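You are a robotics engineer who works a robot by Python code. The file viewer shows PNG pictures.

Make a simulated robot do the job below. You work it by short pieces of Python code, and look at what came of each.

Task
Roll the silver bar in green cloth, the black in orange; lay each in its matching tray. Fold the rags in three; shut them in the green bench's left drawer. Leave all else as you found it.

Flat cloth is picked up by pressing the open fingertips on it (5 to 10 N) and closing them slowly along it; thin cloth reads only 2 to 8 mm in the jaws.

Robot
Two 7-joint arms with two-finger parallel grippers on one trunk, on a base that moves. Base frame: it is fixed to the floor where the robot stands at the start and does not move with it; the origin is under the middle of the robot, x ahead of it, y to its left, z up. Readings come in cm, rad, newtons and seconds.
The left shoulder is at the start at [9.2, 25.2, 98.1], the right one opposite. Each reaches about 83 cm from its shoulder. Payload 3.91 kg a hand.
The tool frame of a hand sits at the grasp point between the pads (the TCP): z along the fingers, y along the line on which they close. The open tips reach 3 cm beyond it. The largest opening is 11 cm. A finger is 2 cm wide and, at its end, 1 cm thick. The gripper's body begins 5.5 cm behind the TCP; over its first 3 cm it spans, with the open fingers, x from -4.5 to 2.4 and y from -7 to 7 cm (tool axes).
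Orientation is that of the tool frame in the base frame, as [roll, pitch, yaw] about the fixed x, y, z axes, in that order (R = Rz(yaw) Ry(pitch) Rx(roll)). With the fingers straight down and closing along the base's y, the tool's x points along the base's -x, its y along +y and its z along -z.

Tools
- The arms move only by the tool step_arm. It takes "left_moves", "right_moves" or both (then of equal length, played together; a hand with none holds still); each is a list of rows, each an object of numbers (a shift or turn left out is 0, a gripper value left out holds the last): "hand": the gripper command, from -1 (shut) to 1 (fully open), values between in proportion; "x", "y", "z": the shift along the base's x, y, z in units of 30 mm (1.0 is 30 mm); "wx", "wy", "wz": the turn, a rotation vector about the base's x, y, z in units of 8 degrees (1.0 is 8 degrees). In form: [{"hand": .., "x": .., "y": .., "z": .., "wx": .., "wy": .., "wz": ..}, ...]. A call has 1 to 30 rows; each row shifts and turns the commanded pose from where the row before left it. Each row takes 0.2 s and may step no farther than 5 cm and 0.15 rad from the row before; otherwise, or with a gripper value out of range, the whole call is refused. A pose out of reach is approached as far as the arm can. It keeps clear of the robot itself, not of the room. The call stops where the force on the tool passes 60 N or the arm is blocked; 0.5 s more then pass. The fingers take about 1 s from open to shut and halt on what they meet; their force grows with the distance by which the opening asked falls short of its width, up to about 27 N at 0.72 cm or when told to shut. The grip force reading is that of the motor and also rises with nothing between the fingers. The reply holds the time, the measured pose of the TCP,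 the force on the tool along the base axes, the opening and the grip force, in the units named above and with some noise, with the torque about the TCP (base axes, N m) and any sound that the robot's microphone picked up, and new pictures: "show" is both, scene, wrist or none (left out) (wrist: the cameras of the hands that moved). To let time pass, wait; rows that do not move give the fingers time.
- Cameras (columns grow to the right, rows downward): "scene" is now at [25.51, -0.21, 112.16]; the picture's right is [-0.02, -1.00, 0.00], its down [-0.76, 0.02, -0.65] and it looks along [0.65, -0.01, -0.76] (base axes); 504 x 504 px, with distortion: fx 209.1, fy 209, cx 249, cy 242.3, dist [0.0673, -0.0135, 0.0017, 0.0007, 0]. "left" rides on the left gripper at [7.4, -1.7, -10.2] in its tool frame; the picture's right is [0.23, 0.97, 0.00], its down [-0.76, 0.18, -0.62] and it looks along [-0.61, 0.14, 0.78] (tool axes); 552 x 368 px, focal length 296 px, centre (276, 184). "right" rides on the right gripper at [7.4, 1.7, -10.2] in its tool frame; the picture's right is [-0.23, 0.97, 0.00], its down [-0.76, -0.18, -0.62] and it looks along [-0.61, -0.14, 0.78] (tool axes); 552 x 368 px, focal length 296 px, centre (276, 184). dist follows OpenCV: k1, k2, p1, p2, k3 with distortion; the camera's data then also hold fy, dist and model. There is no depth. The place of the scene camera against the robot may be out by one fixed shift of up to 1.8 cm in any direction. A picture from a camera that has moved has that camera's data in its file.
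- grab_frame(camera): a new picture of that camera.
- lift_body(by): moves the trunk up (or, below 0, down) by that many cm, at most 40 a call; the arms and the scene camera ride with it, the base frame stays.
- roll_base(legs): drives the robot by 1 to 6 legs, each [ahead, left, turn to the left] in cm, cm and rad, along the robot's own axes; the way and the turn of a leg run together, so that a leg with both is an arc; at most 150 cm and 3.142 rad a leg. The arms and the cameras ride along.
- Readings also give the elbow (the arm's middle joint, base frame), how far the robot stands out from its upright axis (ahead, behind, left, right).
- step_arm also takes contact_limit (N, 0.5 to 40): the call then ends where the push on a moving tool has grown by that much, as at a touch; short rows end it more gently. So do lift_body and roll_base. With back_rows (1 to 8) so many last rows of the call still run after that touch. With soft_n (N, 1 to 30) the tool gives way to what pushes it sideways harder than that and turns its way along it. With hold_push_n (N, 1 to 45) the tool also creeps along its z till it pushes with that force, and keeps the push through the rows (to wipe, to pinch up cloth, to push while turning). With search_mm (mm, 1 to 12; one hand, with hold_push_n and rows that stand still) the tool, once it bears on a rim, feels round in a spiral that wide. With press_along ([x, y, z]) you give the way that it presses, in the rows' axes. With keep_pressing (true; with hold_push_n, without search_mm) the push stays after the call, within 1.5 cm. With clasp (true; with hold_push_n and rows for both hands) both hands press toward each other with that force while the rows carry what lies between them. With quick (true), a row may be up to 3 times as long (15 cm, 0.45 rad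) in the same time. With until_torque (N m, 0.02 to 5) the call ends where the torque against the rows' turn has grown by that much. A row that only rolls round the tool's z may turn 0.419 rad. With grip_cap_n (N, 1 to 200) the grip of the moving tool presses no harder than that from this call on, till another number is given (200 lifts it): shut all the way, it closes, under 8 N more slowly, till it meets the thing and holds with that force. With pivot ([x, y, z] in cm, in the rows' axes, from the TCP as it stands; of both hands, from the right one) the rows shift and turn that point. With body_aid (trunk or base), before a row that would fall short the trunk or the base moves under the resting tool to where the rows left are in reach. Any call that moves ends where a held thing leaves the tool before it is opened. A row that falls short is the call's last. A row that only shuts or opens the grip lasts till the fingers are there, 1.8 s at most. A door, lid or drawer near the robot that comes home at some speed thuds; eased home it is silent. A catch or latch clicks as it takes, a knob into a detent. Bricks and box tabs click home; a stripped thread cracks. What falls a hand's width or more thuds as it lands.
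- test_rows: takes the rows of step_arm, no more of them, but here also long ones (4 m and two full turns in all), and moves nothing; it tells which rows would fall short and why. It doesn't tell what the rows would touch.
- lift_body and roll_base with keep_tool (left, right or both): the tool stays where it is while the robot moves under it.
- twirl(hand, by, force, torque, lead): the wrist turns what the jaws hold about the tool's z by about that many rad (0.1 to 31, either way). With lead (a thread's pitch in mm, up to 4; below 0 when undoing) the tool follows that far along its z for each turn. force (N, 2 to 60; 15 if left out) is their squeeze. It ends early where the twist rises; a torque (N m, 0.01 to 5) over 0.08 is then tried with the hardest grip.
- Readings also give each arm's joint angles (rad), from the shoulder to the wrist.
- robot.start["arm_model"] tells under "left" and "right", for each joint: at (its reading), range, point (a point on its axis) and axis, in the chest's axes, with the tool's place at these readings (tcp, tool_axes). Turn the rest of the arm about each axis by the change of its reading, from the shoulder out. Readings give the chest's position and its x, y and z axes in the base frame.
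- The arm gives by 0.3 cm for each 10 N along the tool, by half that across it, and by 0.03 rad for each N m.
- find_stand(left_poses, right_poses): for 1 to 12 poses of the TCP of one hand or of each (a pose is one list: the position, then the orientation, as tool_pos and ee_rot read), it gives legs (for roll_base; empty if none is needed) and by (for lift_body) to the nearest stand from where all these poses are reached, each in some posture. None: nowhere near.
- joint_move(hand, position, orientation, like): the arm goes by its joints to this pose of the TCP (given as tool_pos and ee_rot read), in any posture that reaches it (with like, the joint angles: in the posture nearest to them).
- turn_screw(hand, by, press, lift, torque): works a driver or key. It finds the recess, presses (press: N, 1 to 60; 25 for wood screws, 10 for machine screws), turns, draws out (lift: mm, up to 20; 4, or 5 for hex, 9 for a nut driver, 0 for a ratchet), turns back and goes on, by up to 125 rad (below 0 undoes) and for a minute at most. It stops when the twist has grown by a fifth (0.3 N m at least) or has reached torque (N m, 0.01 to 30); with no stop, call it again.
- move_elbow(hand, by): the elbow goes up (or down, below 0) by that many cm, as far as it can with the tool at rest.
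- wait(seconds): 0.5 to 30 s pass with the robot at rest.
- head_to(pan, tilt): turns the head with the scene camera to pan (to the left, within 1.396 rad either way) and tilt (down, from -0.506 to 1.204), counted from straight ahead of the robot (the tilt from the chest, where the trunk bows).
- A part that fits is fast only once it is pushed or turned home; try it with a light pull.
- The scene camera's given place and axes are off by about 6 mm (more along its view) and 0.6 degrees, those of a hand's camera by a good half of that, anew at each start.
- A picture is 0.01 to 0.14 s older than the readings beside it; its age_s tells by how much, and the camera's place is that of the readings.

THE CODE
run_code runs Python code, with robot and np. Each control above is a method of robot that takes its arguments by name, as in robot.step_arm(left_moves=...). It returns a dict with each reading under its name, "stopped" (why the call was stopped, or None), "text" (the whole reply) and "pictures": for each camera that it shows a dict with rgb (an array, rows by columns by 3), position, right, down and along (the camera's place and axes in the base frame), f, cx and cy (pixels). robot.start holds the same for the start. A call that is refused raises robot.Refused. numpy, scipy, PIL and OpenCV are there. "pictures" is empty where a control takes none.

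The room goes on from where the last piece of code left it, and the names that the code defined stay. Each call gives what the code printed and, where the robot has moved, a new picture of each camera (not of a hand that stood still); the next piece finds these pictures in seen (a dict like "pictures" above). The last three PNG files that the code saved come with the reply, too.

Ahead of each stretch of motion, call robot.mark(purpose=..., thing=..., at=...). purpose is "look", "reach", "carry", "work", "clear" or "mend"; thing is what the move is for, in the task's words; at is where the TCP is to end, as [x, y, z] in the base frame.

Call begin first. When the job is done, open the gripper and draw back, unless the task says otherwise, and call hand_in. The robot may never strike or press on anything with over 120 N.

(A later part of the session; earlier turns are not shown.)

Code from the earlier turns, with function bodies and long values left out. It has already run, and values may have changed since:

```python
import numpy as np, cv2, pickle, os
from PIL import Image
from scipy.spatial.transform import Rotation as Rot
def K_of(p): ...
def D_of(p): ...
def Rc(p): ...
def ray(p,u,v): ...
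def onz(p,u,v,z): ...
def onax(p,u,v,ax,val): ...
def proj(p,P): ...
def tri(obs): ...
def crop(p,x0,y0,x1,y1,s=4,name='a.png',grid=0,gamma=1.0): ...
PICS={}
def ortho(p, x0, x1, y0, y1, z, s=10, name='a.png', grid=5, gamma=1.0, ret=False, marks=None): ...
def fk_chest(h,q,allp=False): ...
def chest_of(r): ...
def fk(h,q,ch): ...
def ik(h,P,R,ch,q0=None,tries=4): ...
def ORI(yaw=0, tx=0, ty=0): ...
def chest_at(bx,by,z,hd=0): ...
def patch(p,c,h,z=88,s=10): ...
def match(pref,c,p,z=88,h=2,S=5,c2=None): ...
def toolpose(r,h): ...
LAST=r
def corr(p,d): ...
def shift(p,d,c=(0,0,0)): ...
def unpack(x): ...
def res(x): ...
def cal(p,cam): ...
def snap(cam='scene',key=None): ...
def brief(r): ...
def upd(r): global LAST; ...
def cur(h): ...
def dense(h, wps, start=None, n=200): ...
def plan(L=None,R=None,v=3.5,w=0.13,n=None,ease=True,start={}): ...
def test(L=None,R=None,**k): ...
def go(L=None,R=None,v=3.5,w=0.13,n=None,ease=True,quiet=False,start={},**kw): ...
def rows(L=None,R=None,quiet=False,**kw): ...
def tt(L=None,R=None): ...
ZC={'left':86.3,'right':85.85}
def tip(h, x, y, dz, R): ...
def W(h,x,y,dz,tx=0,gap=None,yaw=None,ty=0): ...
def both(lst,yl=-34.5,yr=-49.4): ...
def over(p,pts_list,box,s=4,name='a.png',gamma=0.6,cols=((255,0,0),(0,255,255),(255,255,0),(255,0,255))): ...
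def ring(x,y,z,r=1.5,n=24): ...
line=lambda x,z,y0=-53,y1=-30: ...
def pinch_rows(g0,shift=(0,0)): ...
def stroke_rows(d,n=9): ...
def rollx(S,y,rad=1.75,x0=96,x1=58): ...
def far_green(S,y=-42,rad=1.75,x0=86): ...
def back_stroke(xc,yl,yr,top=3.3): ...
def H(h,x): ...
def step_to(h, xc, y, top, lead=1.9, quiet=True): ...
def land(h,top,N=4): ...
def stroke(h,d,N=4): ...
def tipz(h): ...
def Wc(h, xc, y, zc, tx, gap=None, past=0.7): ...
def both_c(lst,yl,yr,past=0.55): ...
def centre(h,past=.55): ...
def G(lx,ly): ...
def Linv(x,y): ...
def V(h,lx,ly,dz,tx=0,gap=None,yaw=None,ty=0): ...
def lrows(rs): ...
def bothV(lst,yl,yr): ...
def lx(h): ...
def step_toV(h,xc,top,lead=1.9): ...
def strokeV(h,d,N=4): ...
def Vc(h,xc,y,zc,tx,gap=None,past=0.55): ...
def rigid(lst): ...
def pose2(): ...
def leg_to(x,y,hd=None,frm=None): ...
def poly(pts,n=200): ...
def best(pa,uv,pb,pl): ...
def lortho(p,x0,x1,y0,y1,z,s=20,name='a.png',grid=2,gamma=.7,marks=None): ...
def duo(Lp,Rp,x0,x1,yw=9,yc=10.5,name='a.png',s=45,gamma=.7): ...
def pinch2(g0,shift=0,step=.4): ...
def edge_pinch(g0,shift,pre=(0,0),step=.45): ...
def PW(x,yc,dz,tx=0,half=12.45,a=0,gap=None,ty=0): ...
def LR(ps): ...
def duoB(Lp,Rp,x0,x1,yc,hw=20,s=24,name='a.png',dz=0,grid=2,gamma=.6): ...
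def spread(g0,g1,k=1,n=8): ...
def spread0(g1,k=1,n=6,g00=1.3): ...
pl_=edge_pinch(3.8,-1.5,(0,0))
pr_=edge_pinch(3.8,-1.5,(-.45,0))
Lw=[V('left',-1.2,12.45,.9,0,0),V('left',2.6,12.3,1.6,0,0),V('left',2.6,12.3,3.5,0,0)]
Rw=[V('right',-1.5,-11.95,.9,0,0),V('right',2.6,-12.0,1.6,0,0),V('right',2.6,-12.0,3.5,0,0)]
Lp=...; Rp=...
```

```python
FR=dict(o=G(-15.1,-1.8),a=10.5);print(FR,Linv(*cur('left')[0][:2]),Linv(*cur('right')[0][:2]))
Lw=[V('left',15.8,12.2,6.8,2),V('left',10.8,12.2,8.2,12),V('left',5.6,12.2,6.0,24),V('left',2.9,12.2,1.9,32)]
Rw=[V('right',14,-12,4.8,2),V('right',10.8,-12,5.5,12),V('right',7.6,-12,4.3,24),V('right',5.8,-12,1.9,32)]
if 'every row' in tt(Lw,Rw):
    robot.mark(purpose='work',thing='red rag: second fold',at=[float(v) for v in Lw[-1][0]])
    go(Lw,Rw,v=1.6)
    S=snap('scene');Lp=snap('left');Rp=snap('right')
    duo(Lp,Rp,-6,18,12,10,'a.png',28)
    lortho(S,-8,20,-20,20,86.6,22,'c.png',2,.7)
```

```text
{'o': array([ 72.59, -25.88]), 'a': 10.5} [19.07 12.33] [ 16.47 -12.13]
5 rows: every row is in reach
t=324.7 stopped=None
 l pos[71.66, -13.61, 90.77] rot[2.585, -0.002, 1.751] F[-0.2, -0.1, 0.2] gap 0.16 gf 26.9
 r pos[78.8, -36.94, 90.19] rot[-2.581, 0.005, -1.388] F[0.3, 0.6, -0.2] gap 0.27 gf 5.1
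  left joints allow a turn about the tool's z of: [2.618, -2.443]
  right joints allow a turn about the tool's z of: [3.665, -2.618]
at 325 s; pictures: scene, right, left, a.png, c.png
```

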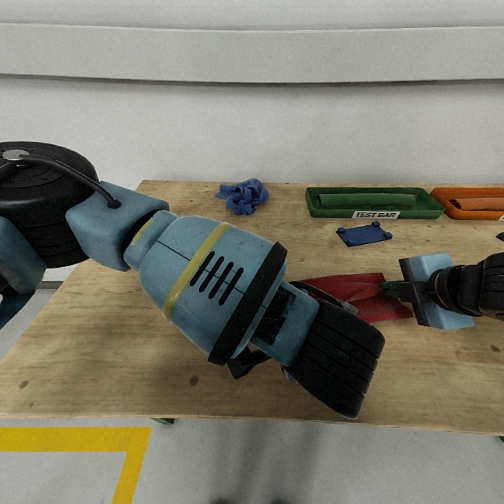

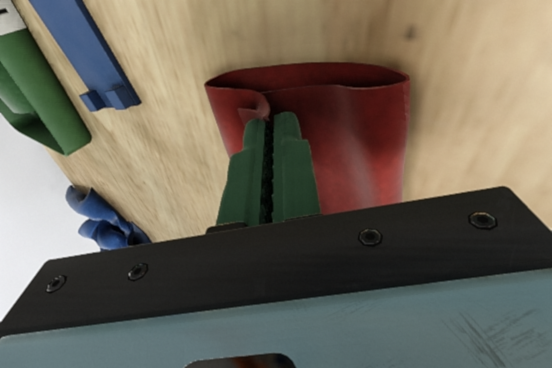

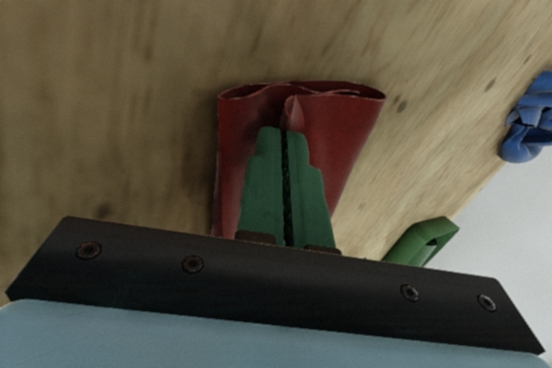

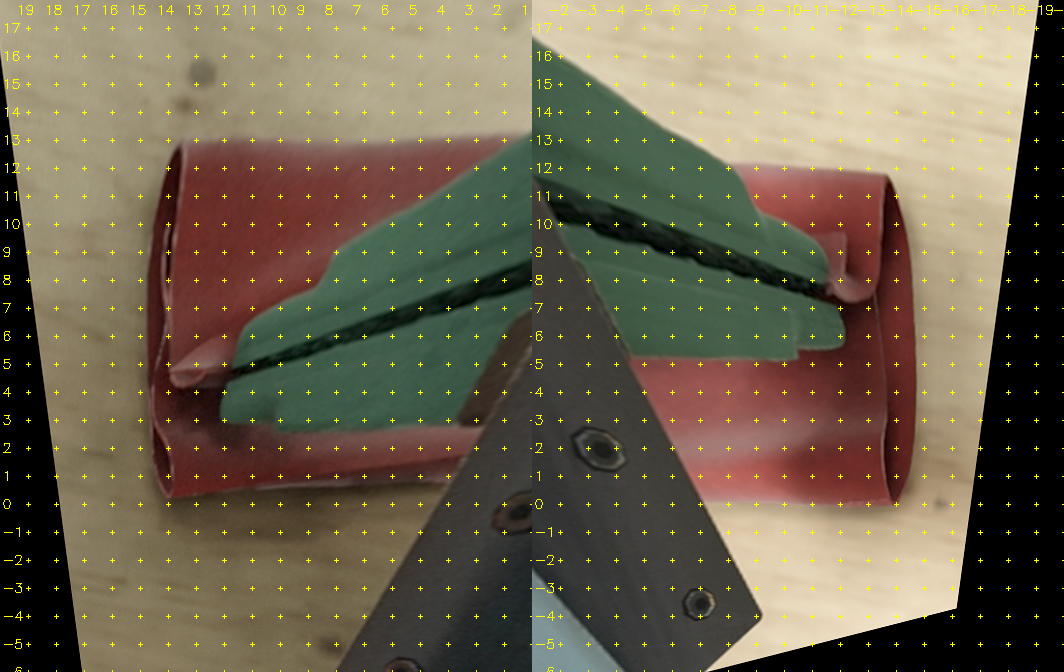

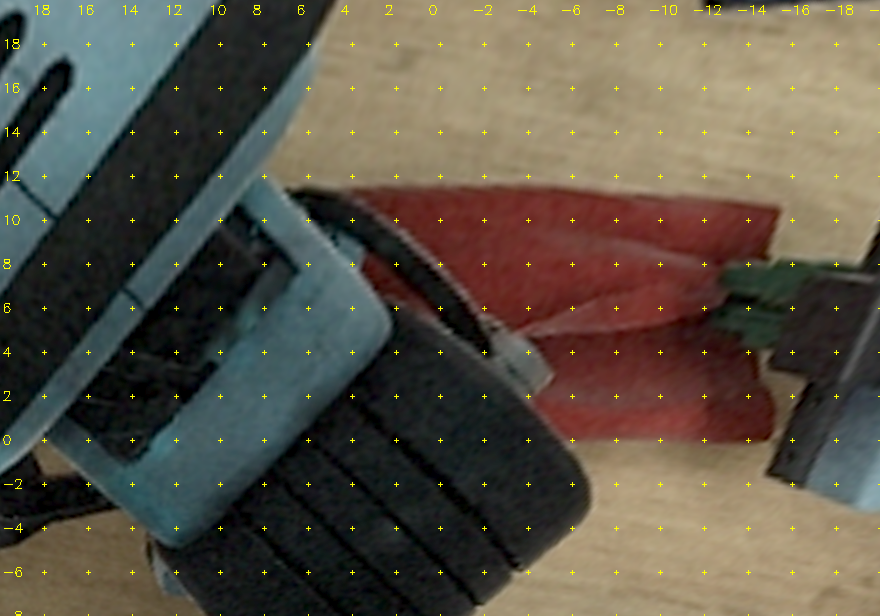

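```python
robot.mark(purpose='clear',thing='red rag',at=[float(v) for v in V('left',6,14,14,15)[0]])
go([V('left',2.6,12.2,2.4,32,2.0)],[V('right',5.4,-12.1,2.4,32,2.0)],n=3,quiet=True)
Lw=[V('left',2.4,12.2,4.2,28,3.0),V('left',6,16,11,12,4.0)];Rw=[V('right',5.0,-12.1,4.2,28,3.0),V('right',6,-12.5,11,12,4.0)]
go(Lw,Rw,v=1.8)
S=snap('scene');Lp=snap('left');Rp=snap('right')
duo(Lp,Rp,-6,18,12,10,'a.png',28,.7)
lortho(S,-8,20,-20,20,86.6,22,'c.png',2,.7)
```

```text
t=327.9 stopped=None
 l pos[74.89, -9.18, 100.29] rot[2.928, 0.0, 1.754] F[0.2, -0.3, 0.3] gap 4.08 gf 0.2
 r pos[80.17, -37.17, 99.8] rot[-2.939, -0.005, -1.38] F[0.1, 0.3, -0.5] gap 4.08 gf 0.1
  left joints allow a turn about the tool's z of: [3.316, -2.618]
  right joints allow a turn about the tool's z of: [3.665, -2.269]
at 328 s; pictures: scene, right, left, a.png, c.png
```

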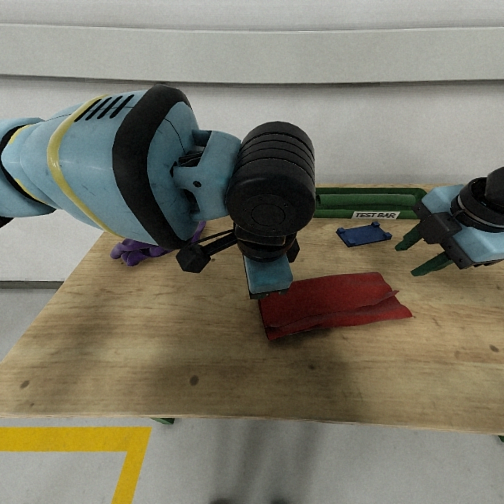

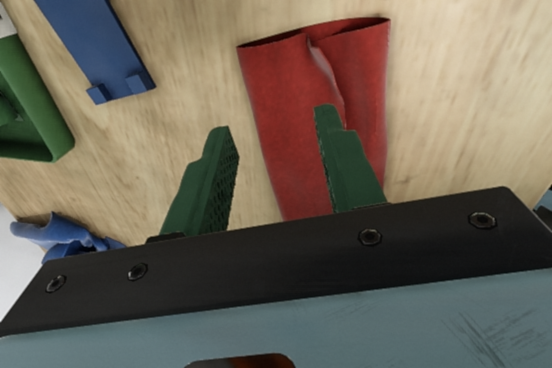

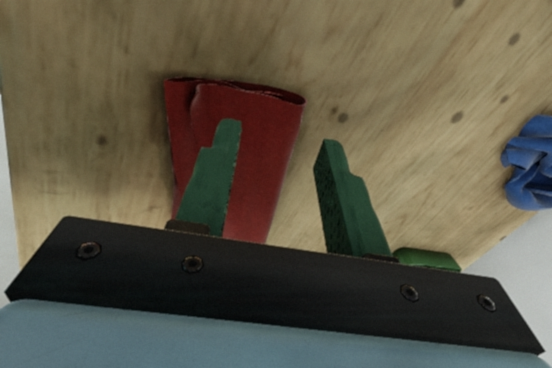

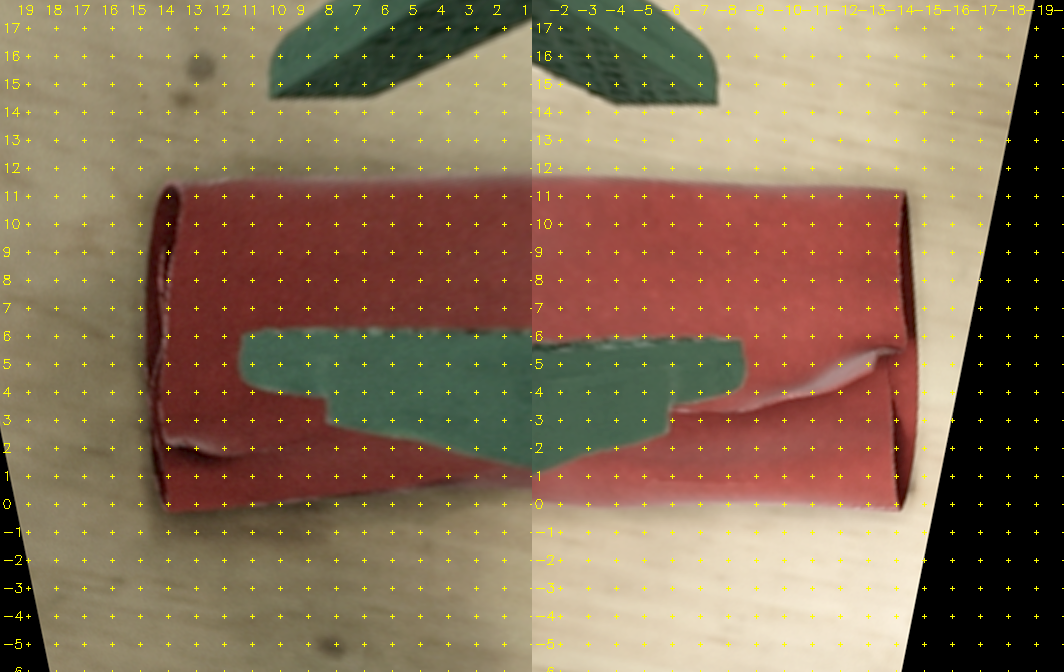

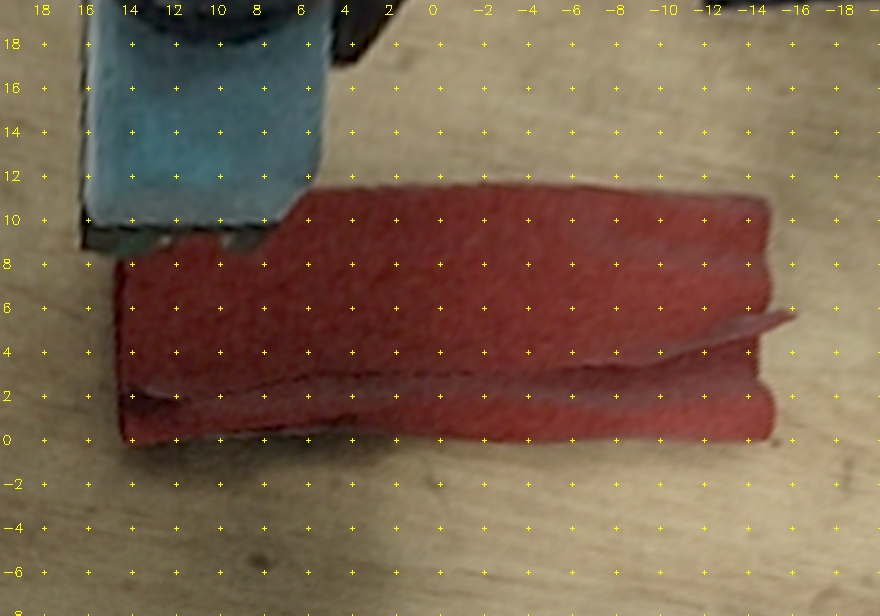

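```python
FRred=dict(FR)
print(list(PICS.keys()))
p=PICS['s_r0'];crop(p,100,165,280,275,6,'a.png',10,.6)
crop(Lp,440,80,552,240,6,'b.png',10,.6)
```

```text
['s0', 'l0', 'r0', 's1', 's2', 'r1', 'l1', 's3', 's4', 's5', 's6', 's7', 'l2', 'r2', 's7c', 'r3', 's8', 's9', 'r4', 'r5', 'r6', 's10', 's11', 's12', 's13', 's14', 's15', 'l15', 'r15', 's16', 'l16', 'r16', 's_r0']
at 328 s; pictures: a.png, b.png
```

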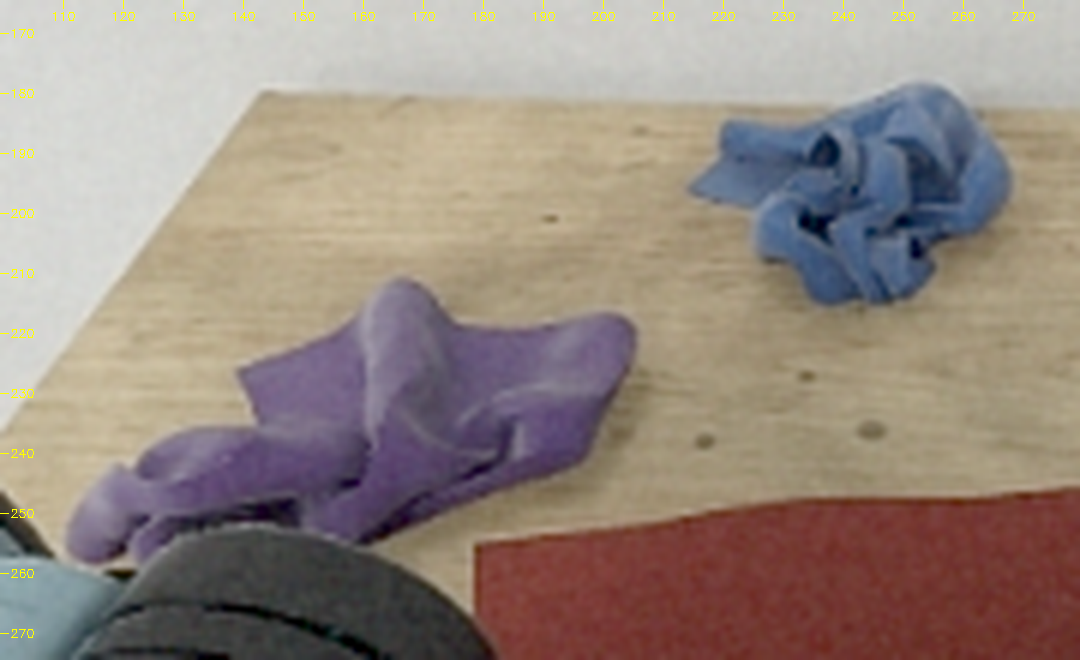

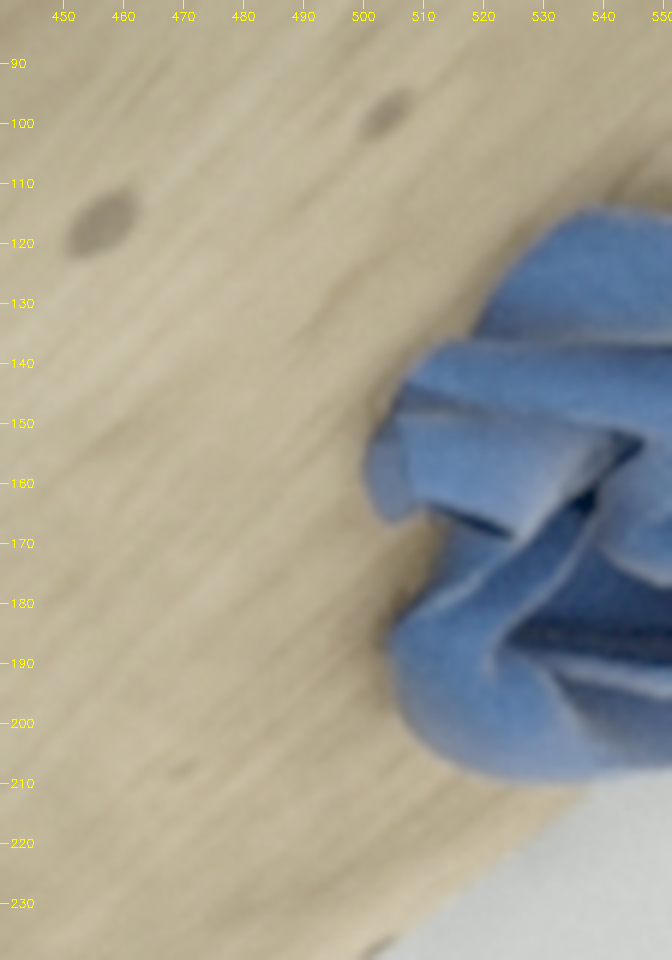

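```python
robot.mark(purpose='reach',thing='purple rag',at=[100,23,89.3])
r=upd(robot.roll_base(legs=[leg_to(38.5,9,0)]));brief(r);print(pose2())
S=snap('scene','s_p0');Lp=snap('left')
ortho(S,80,128,-18,36,86.3,18,'a.png',2,.6)
```

```text
t=330.4 stopped=None
 l pos[79.87, 8.06, 100.19] rot[2.927, 0.0, 1.74] F[0.1, 0.1, -0.3] gap 4.08 gf 0.2
 r pos[84.72, -20.01, 99.79] rot[-2.939, -0.005, -1.395] F[0.1, 0.4, -0.3] gap 4.08 gf 0.0
[38.85  8.82 -0.  ]
at 330 s; pictures: scene, right, left, a.png
```

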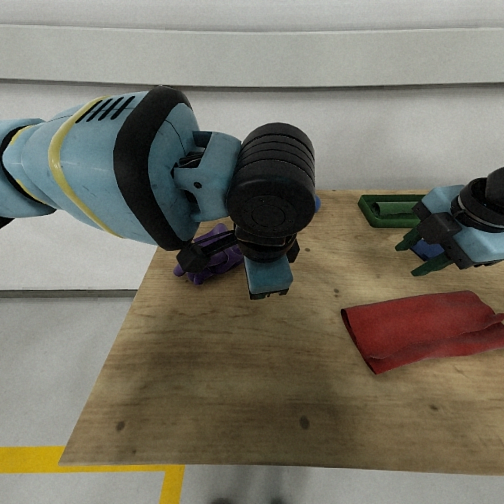

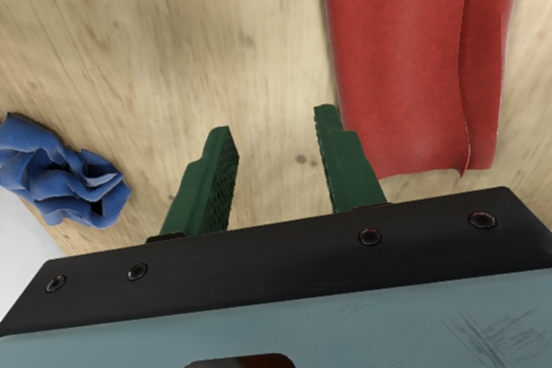

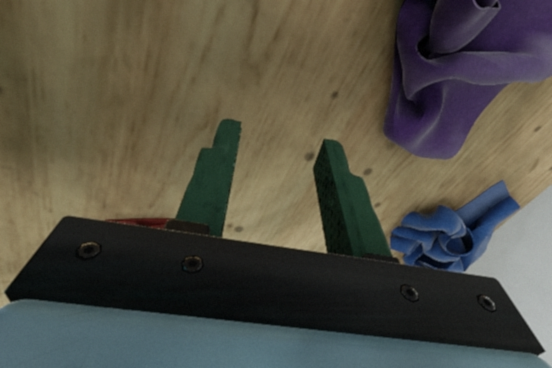

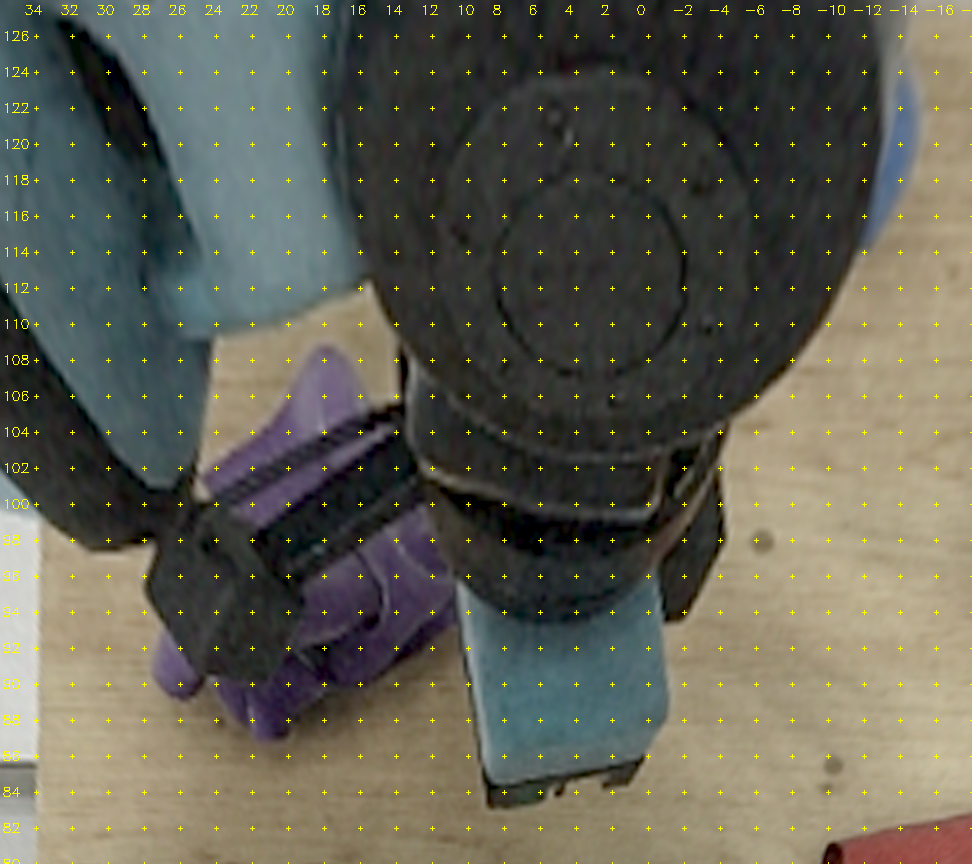

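```python
Lw=[W('left',91,18,11,6,4,-72),W('left',98.5,22.3,8.5,0,3.8,-66)]
if 'every row' in tt(Lw):
    go(Lw,v=3.2)
    Lp=snap('left','l_p1');S=snap('scene','s_p1')
    ortho(Lp,84,110,4,33,86.3,32,'a.png',1,.55)
```

```text
6 rows: every row is in reach
t=332.6 stopped=None
 l pos[98.51, 22.32, 97.74] rot[-3.139, 0.002, 1.986] F[0.0, -0.2, -0.1] gap 3.78 gf 0.0
 r pos[84.75, -20.02, 99.78] rot[-2.939, -0.005, -1.395] F[0.2, 0.3, -0.2] gap 4.08 gf 0.1
  left joints allow a turn about the tool's z of: [2.618, -3.142]
at 333 s; pictures: scene, left, a.png
```

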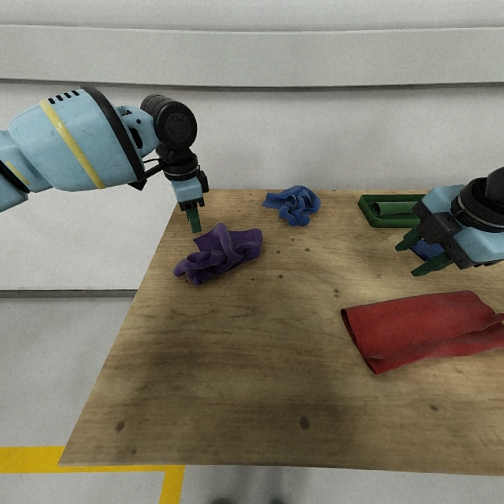

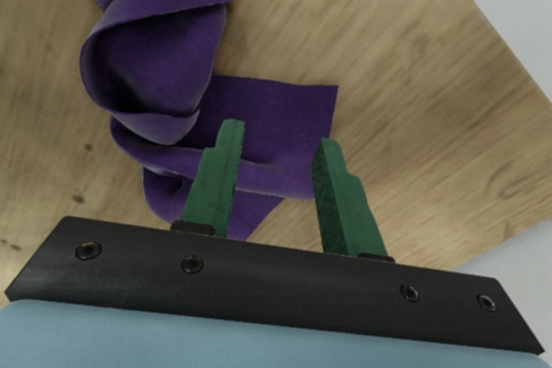

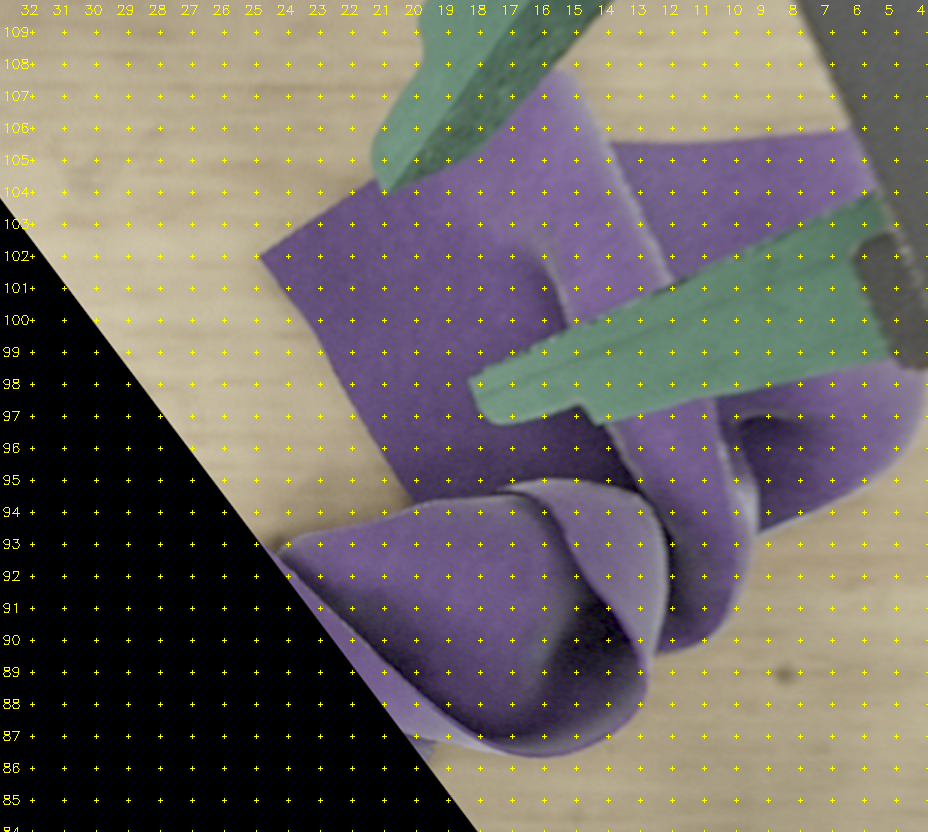

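```python
FR=dict(o=np.array([102.0,24.8]),a=32)
Lw=[V('left',-2.6,-2.2,3.5,0,3.8),V('left',-2.45,-2.3,.6,0,3.8)]
if 'every row' in tt(Lw):
    robot.mark(purpose='reach',thing='purple rag: corner',at=[float(v) for v in Lw[-1][0]])
    go(Lw,v=2.2,quiet=True)
    Lp0=snap('left')
    r=rows(L=lrows(edge_pinch(3.8,-.8)),hold_push_n=8)
    Lp=snap('left')
    Image.fromarray(np.hstack([lortho(Lp0,-8,4,-9,3,86.3,45,None,1,.55),lortho(Lp,-8,4,-9,3,86.3,45,None,1,.55)])).save('a.png')
```

```text
2 rows: every row is in reach
t=337.4 stopped=None
 l pos[100.54, 21.12, 89.41] rot[3.135, 0.002, 2.133] F[1.8, 0.5, 7.2] gap 0.22 gf 26.1
 r pos[84.7, -20.03, 99.78] rot[-2.937, -0.005, -1.395] F[0.2, 0.3, -0.3] gap 4.08 gf 0.1
  left joints allow a turn about the tool's z of: [2.793, -3.142]
at 337 s; pictures: scene, left, a.png
```

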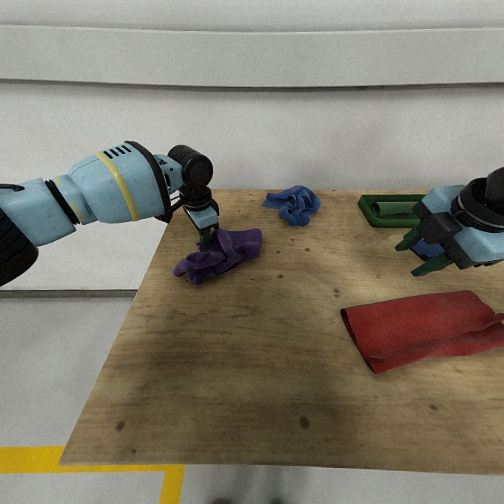

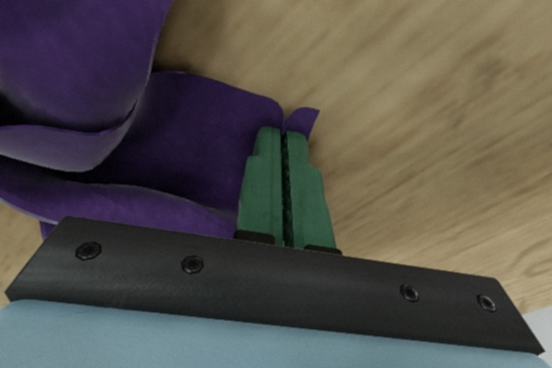

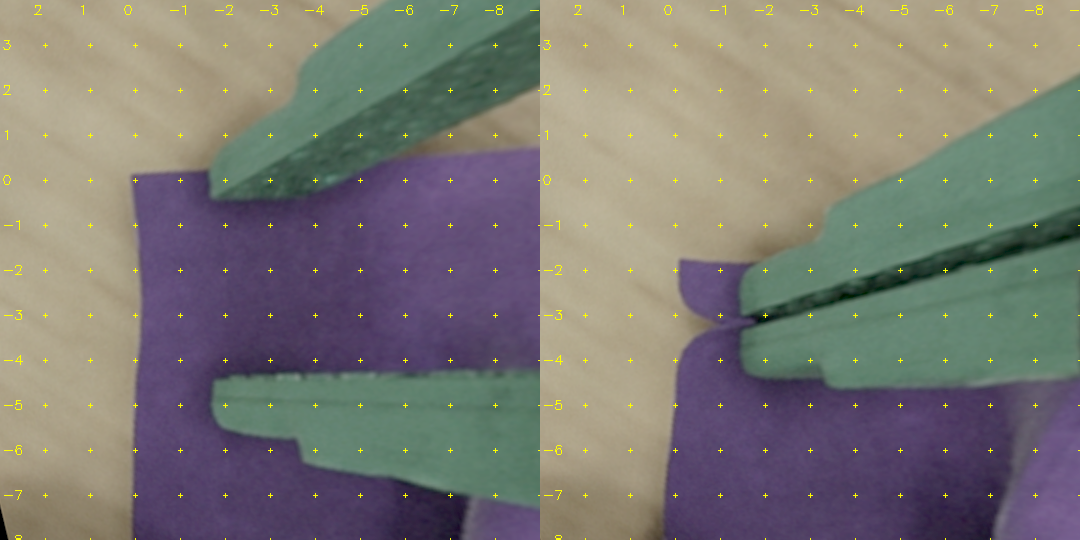

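```python
for txx,zz in((35,46),(50,46),(65,46),(50,50)):
    Lw=[V('left',-3.3,-2.3,5,0),W('left',95,18,22,txx*.3,None,-72),W('left',88,15,zz,txx,None,-90)]
    Rw=[W('right',85,-19,13,8,4.5,96,12),W('right',86,-16,16,4,5,92,35),W('right',87,-10,18,0,5,90,60)]
    print(txx,zz);tt(Lw,Rw)
print(LAST['text'])
```

```text
35 46
11 rows: left hand would fall short: row 11 (row 11: the arm would meet the robot's body; short by 2.3 cm and 0.052 rad; the last pose is in reach with the trunk moved by 5.0 cm; with body_aid the robot looks for a place from which the rows are in reach)
50 46
11 rows: left hand would fall short: row 10, 11 (row 10: the arm would meet the robot's body; short by 1.1 cm and 0.035 rad; the last pose is in reach with the trunk moved by 5.0 cm; with body_aid the robot looks for a place from which the rows are in reach)
65 46
12 rows: left hand would fall short: row 11, 12 (row 11: the arm would meet the robot's body; short by 1.2 cm and 0.052 rad; the last pose is in reach with the trunk moved by 5.0 cm; with body_aid the robot looks for a place from which the rows are in reach)
50 50
12 rows: left hand would fall short: row 11, 12 (row 11: the arm would meet the robot's body; short by 4.2 cm and 0.105 rad; the last pose is in reach with the trunk moved by 5.0 cm; with body_aid the robot looks for a place from which the rows are in reach)
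time_s: 337.4
left_tool_pos: [100.54, 21.12, 89.41]
left_ee_rot: [3.135, 0.002, 2.133]
left_wrist_force: [1.8, 0.5, 7.2]
left_mean force: [1.67, 0.58, 8.15]
left_torque: [0.04, -0.07, -0.02]
left_finger_gap: 0.22
left_gripper_force: 26.1
left_joint angles: [1.925, 0.305, -1.539, 1.126, 1.47, -1.52, -0.187]
left_elbow: [77.4, 41.49, 110.19]
right_tool_pos: [84.7, -20.03, 99.78]
right_ee_rot: [-2.937, -0.005, -1.395]
right_wrist_force: [0.2, 0.3, -0.3]
right_mean force: [0.21, 0.22, -0.26]
right_torque: [-0.03, 0.01, 0.01]
right_finger_gap: 4.08
right_gripper_force: 0.1
right_joint angles: [2.07, 1.121, -1.457, 2.121, 1.504, -1.552, -0.749]
right_elbow: [62.1, -44.8, 114.58]
left joints allow a turn about the tool's z of: [2.793, -3.142]
trunk travel left (down, up): [-40.1, 11.4]
robot x, y, heading: [38.86, 8.84, -0.003]
stands out: [68.0, 29.0, 39.0, 61.0]
chest position: [43.11, 9.09, 114.62]
chest axes: [[0.8933, 0.0004, -0.4495], [-0.0005, 1.0, 0.0], [0.4495, 0.0002, 0.8933]]
head pan, tilt: [0.0, 0.801]
at 337 s; pictures: scene
```

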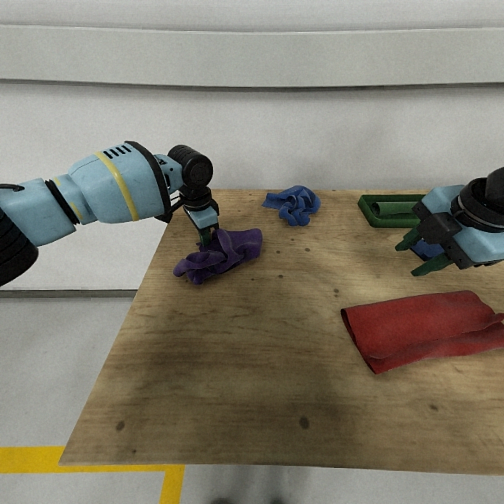

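```python
for xx,yy,txx,tyy,zz in((90,15,20,-35,46),(90,15,0,-45,46),(92,18,35,-20,46),(90,15,30,-50,47)):
    Lw=[V('left',-3.3,-2.3,5,0),W('left',96,18,22,txx*.3,None,-72,tyy*.3),W('left',xx,yy,zz,txx,None,-90,tyy)]
    Rw=[W('right',85,-19,13,8,4.5,96,12),W('right',86,-16,16,4,5,92,35),W('right',89,-10,18,0,5,90,60)]
    print(xx,yy,txx,tyy,zz);tt(Lw,Rw)
```

```text
90 15 20 -35 46
11 rows: every row is in reach
90 15 0 -45 46
11 rows: every row is in reach
92 18 35 -20 46
11 rows: every row is in reach
90 15 30 -50 47
12 rows: every row is in reach
at 337 s; pictures: scene
```

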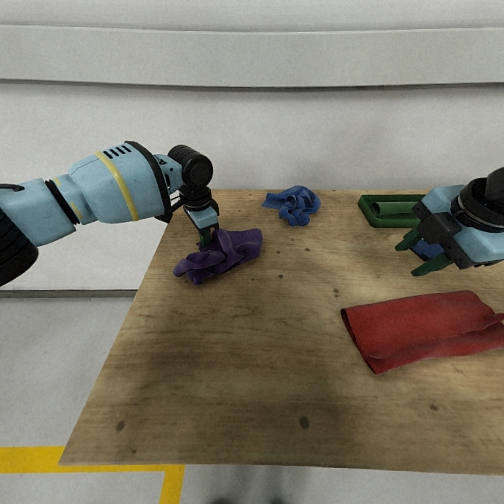

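```python
for xx,yy,txx,tyy,zz in((92,18,35,0,46),(92,18,35,-10,46),(92,18,35,-20,46)):
    Lw=[V('left',-3.3,-2.3,5,0),W('left',97,19,22,txx*.3,None,-72,tyy*.3),W('left',xx,yy,zz,txx,None,-90,tyy)]
    Rw=[W('right',85,-19,13,8,4.5,96,12),W('right',87,-14,16,4,5,92,35),W('right',90,-6,18,0,5,90,60)]
    if 'every row' in tt(Lw,Rw):
        robot.mark(purpose='carry',thing='purple rag: let it hang open',at=[float(v) for v in Lw[-1][0]])
        go(Lw,Rw,v=3.2);break
S=snap('scene','s_p2');Rp=snap('right','r_p2');Lp=snap('left','l_p2')
crop(S,100,0,340,300,4,'a.png',10,.6)
```

```text
11 rows: every row is in reach
t=341.3 stopped=None
 l pos[90.16, 18.01, 134.36] rot[2.532, -0.002, 1.578] F[0.1, 0.1, -0.3] gap 0.19 gf 26.8
 r pos[90.05, -8.58, 105.35] rot[3.133, 1.049, -1.576] F[0.3, 0.4, -0.5] gap 5.00 gf 0.0
  left joints allow a turn about the tool's z of: [2.443, -3.491]
  right joints allow a turn about the tool's z of: [4.363, -2.094]
at 342 s; pictures: scene, right, left, a.png
```

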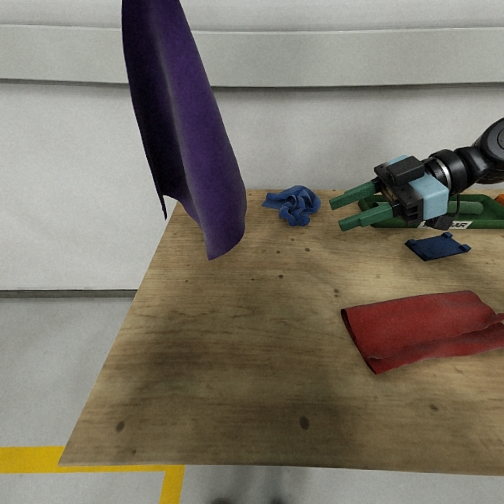

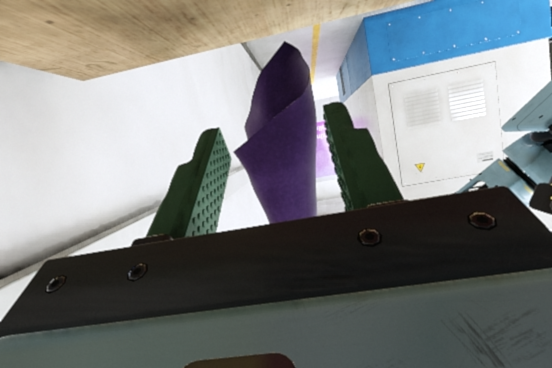

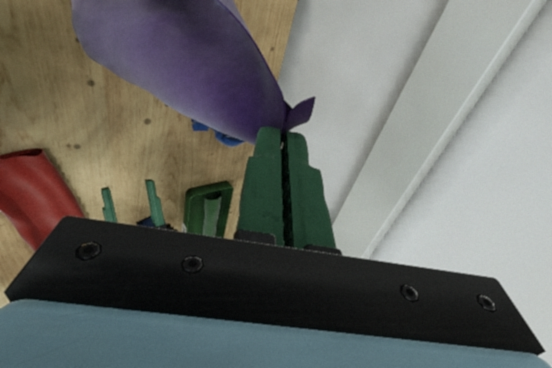

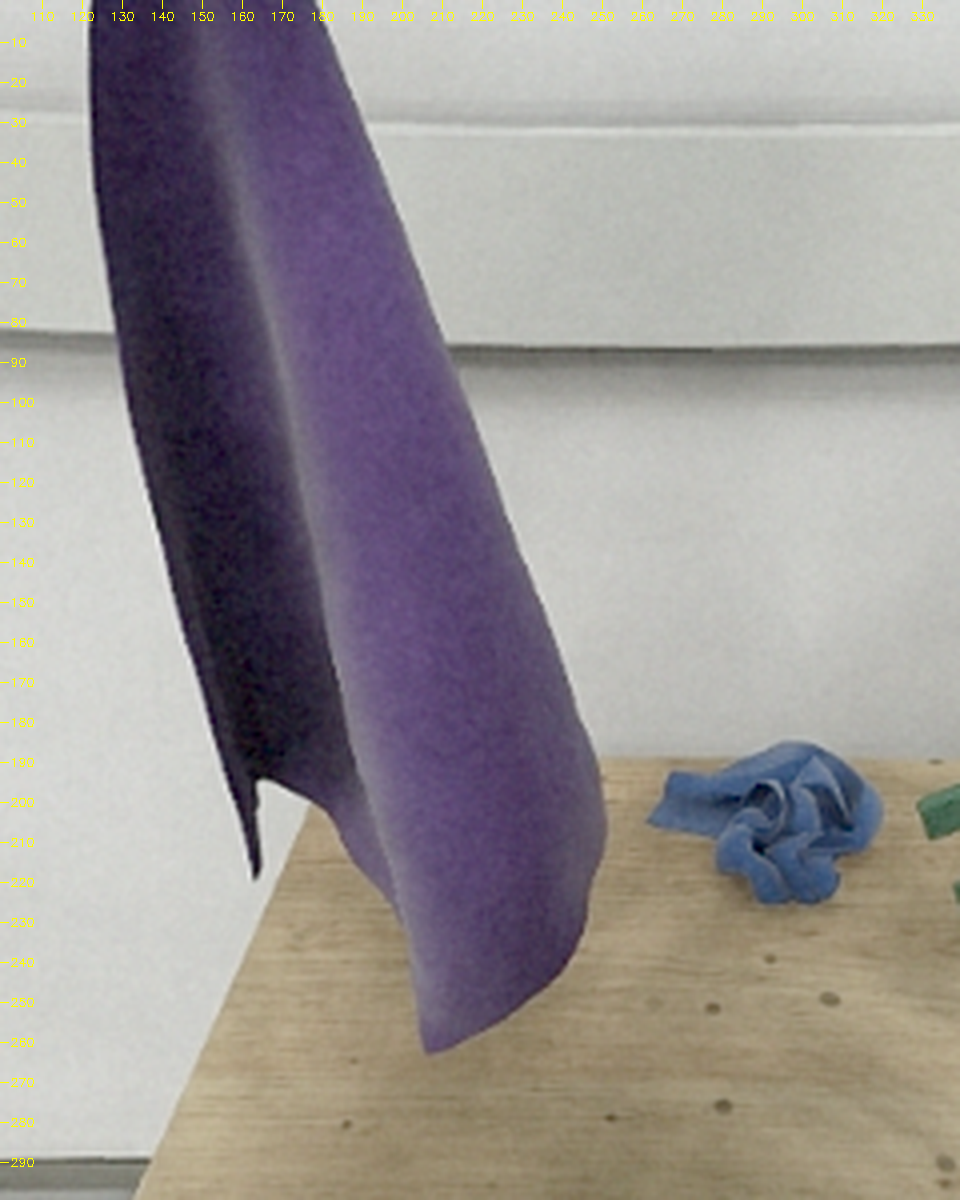

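```python
crop(Rp,200,20,350,240,6,'a.png',10,.45)
print('C',tri([(S,206,262.5),(Rp,286,41)]))
A=np.array([92,18,132.3])
for yv in(8,10,12,14,16): X=onax(Rp,234,152,1,yv);print(yv,X.round(1),np.linalg.norm(X-A).round(1),proj(S,X).round(0))
for xv in(82,84,86,88,90): X=onax(S,163,219,0,xv);print('D',X.round(1),np.linalg.norm(X-A).round(1),proj(Rp,X).round(0))
```

```text
C (array([88.91, 18.55, 92.06]), [array([-0.2, -1.2]), array([ 1.2, -2. ])])
8 [ 96.    8.  104.4] 29.9 [[255. 194.]]
10 [ 96.6  10.  104.4] 29.3 [[245. 193.]]
12 [ 97.1  12.  104.4] 29.0 [[235. 191.]]
14 [ 97.6  14.  104.4] 28.7 [[226. 190.]]
16 [ 98.1  16.  104.4] 28.6 [[216. 188.]]
D [ 82.   20.8 109.5] 25.1 [[363. 163.]]
D [ 84.   21.8 107.8] 26.0 [[345. 153.]]
D [ 86.   22.9 106.2] 27.2 [[328. 145.]]
D [ 88.   23.9 104.6] 28.6 [[313. 136.]]
D [ 90.   25.  102.9] 30.3 [[298. 128.]]
at 342 s; pictures: a.png
```

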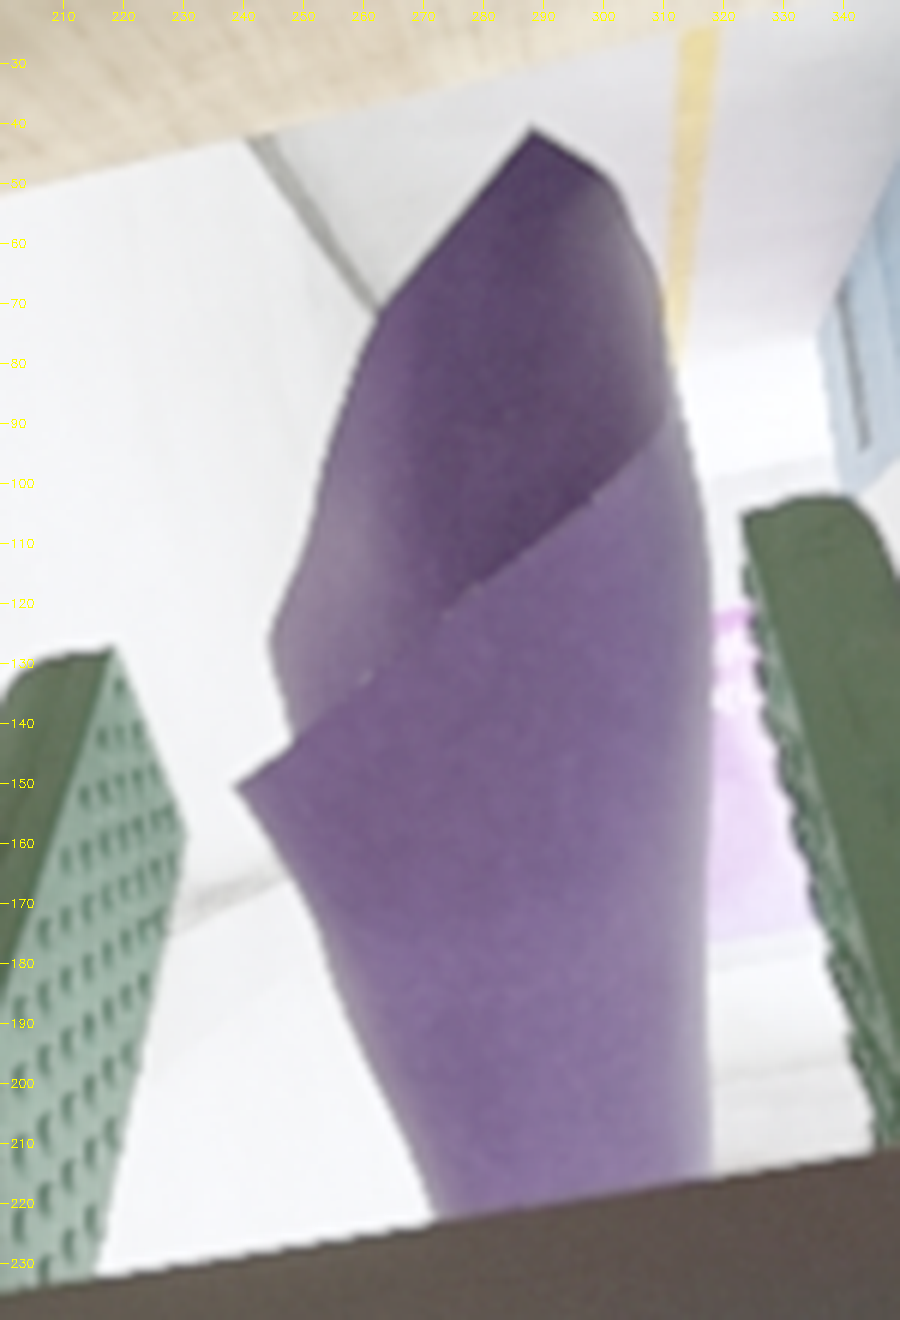

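```python
def RZ(a): return Rot.from_rotvec([0,0,np.radians(a)]).as_matrix()
def TP(h,p,R,gap=None): return (np.array(p,float)-3*R[:,2],R,gap)   # fingertips at p
for a in(-75,-65):
    Lw=[TP('left',(92.5,18,132.6),RZ(a/2)@ORI(-90,35)),TP('left',(93,18,133),RZ(a)@ORI(-90,35))]
    if 'every row' in tt(Lw):
        robot.mark(purpose='carry',thing='purple rag: turn its next corner to the right hand',at=[float(v) for v in Lw[-1][0]])
        go(Lw,w=.12);break
upd(robot.wait(seconds=0.8))
S=snap('scene','s_p3');Rp=snap('right','r_p3');Lp=snap('left','l_p3')
crop(S,100,60,340,300,4,'a.png',10,.6);crop(Rp,200,20,400,240,5,'b.png',10,.45)
```

```text
10 rows: every row is in reach
t=348.3 stopped=None
 l pos[92.6, 19.67, 135.37] rot[2.533, 0.002, 0.253] F[-0.2, -0.3, -0.6] gap 0.19 gf 25.8
 r pos[90.06, -8.59, 105.33] rot[3.134, 1.047, -1.576] F[0.4, 0.2, -0.5] gap 5.00 gf 0.0
  left joints allow a turn about the tool's z of: [1.047, -5.061]
at 350 s; pictures: scene, left, a.png, b.png
```

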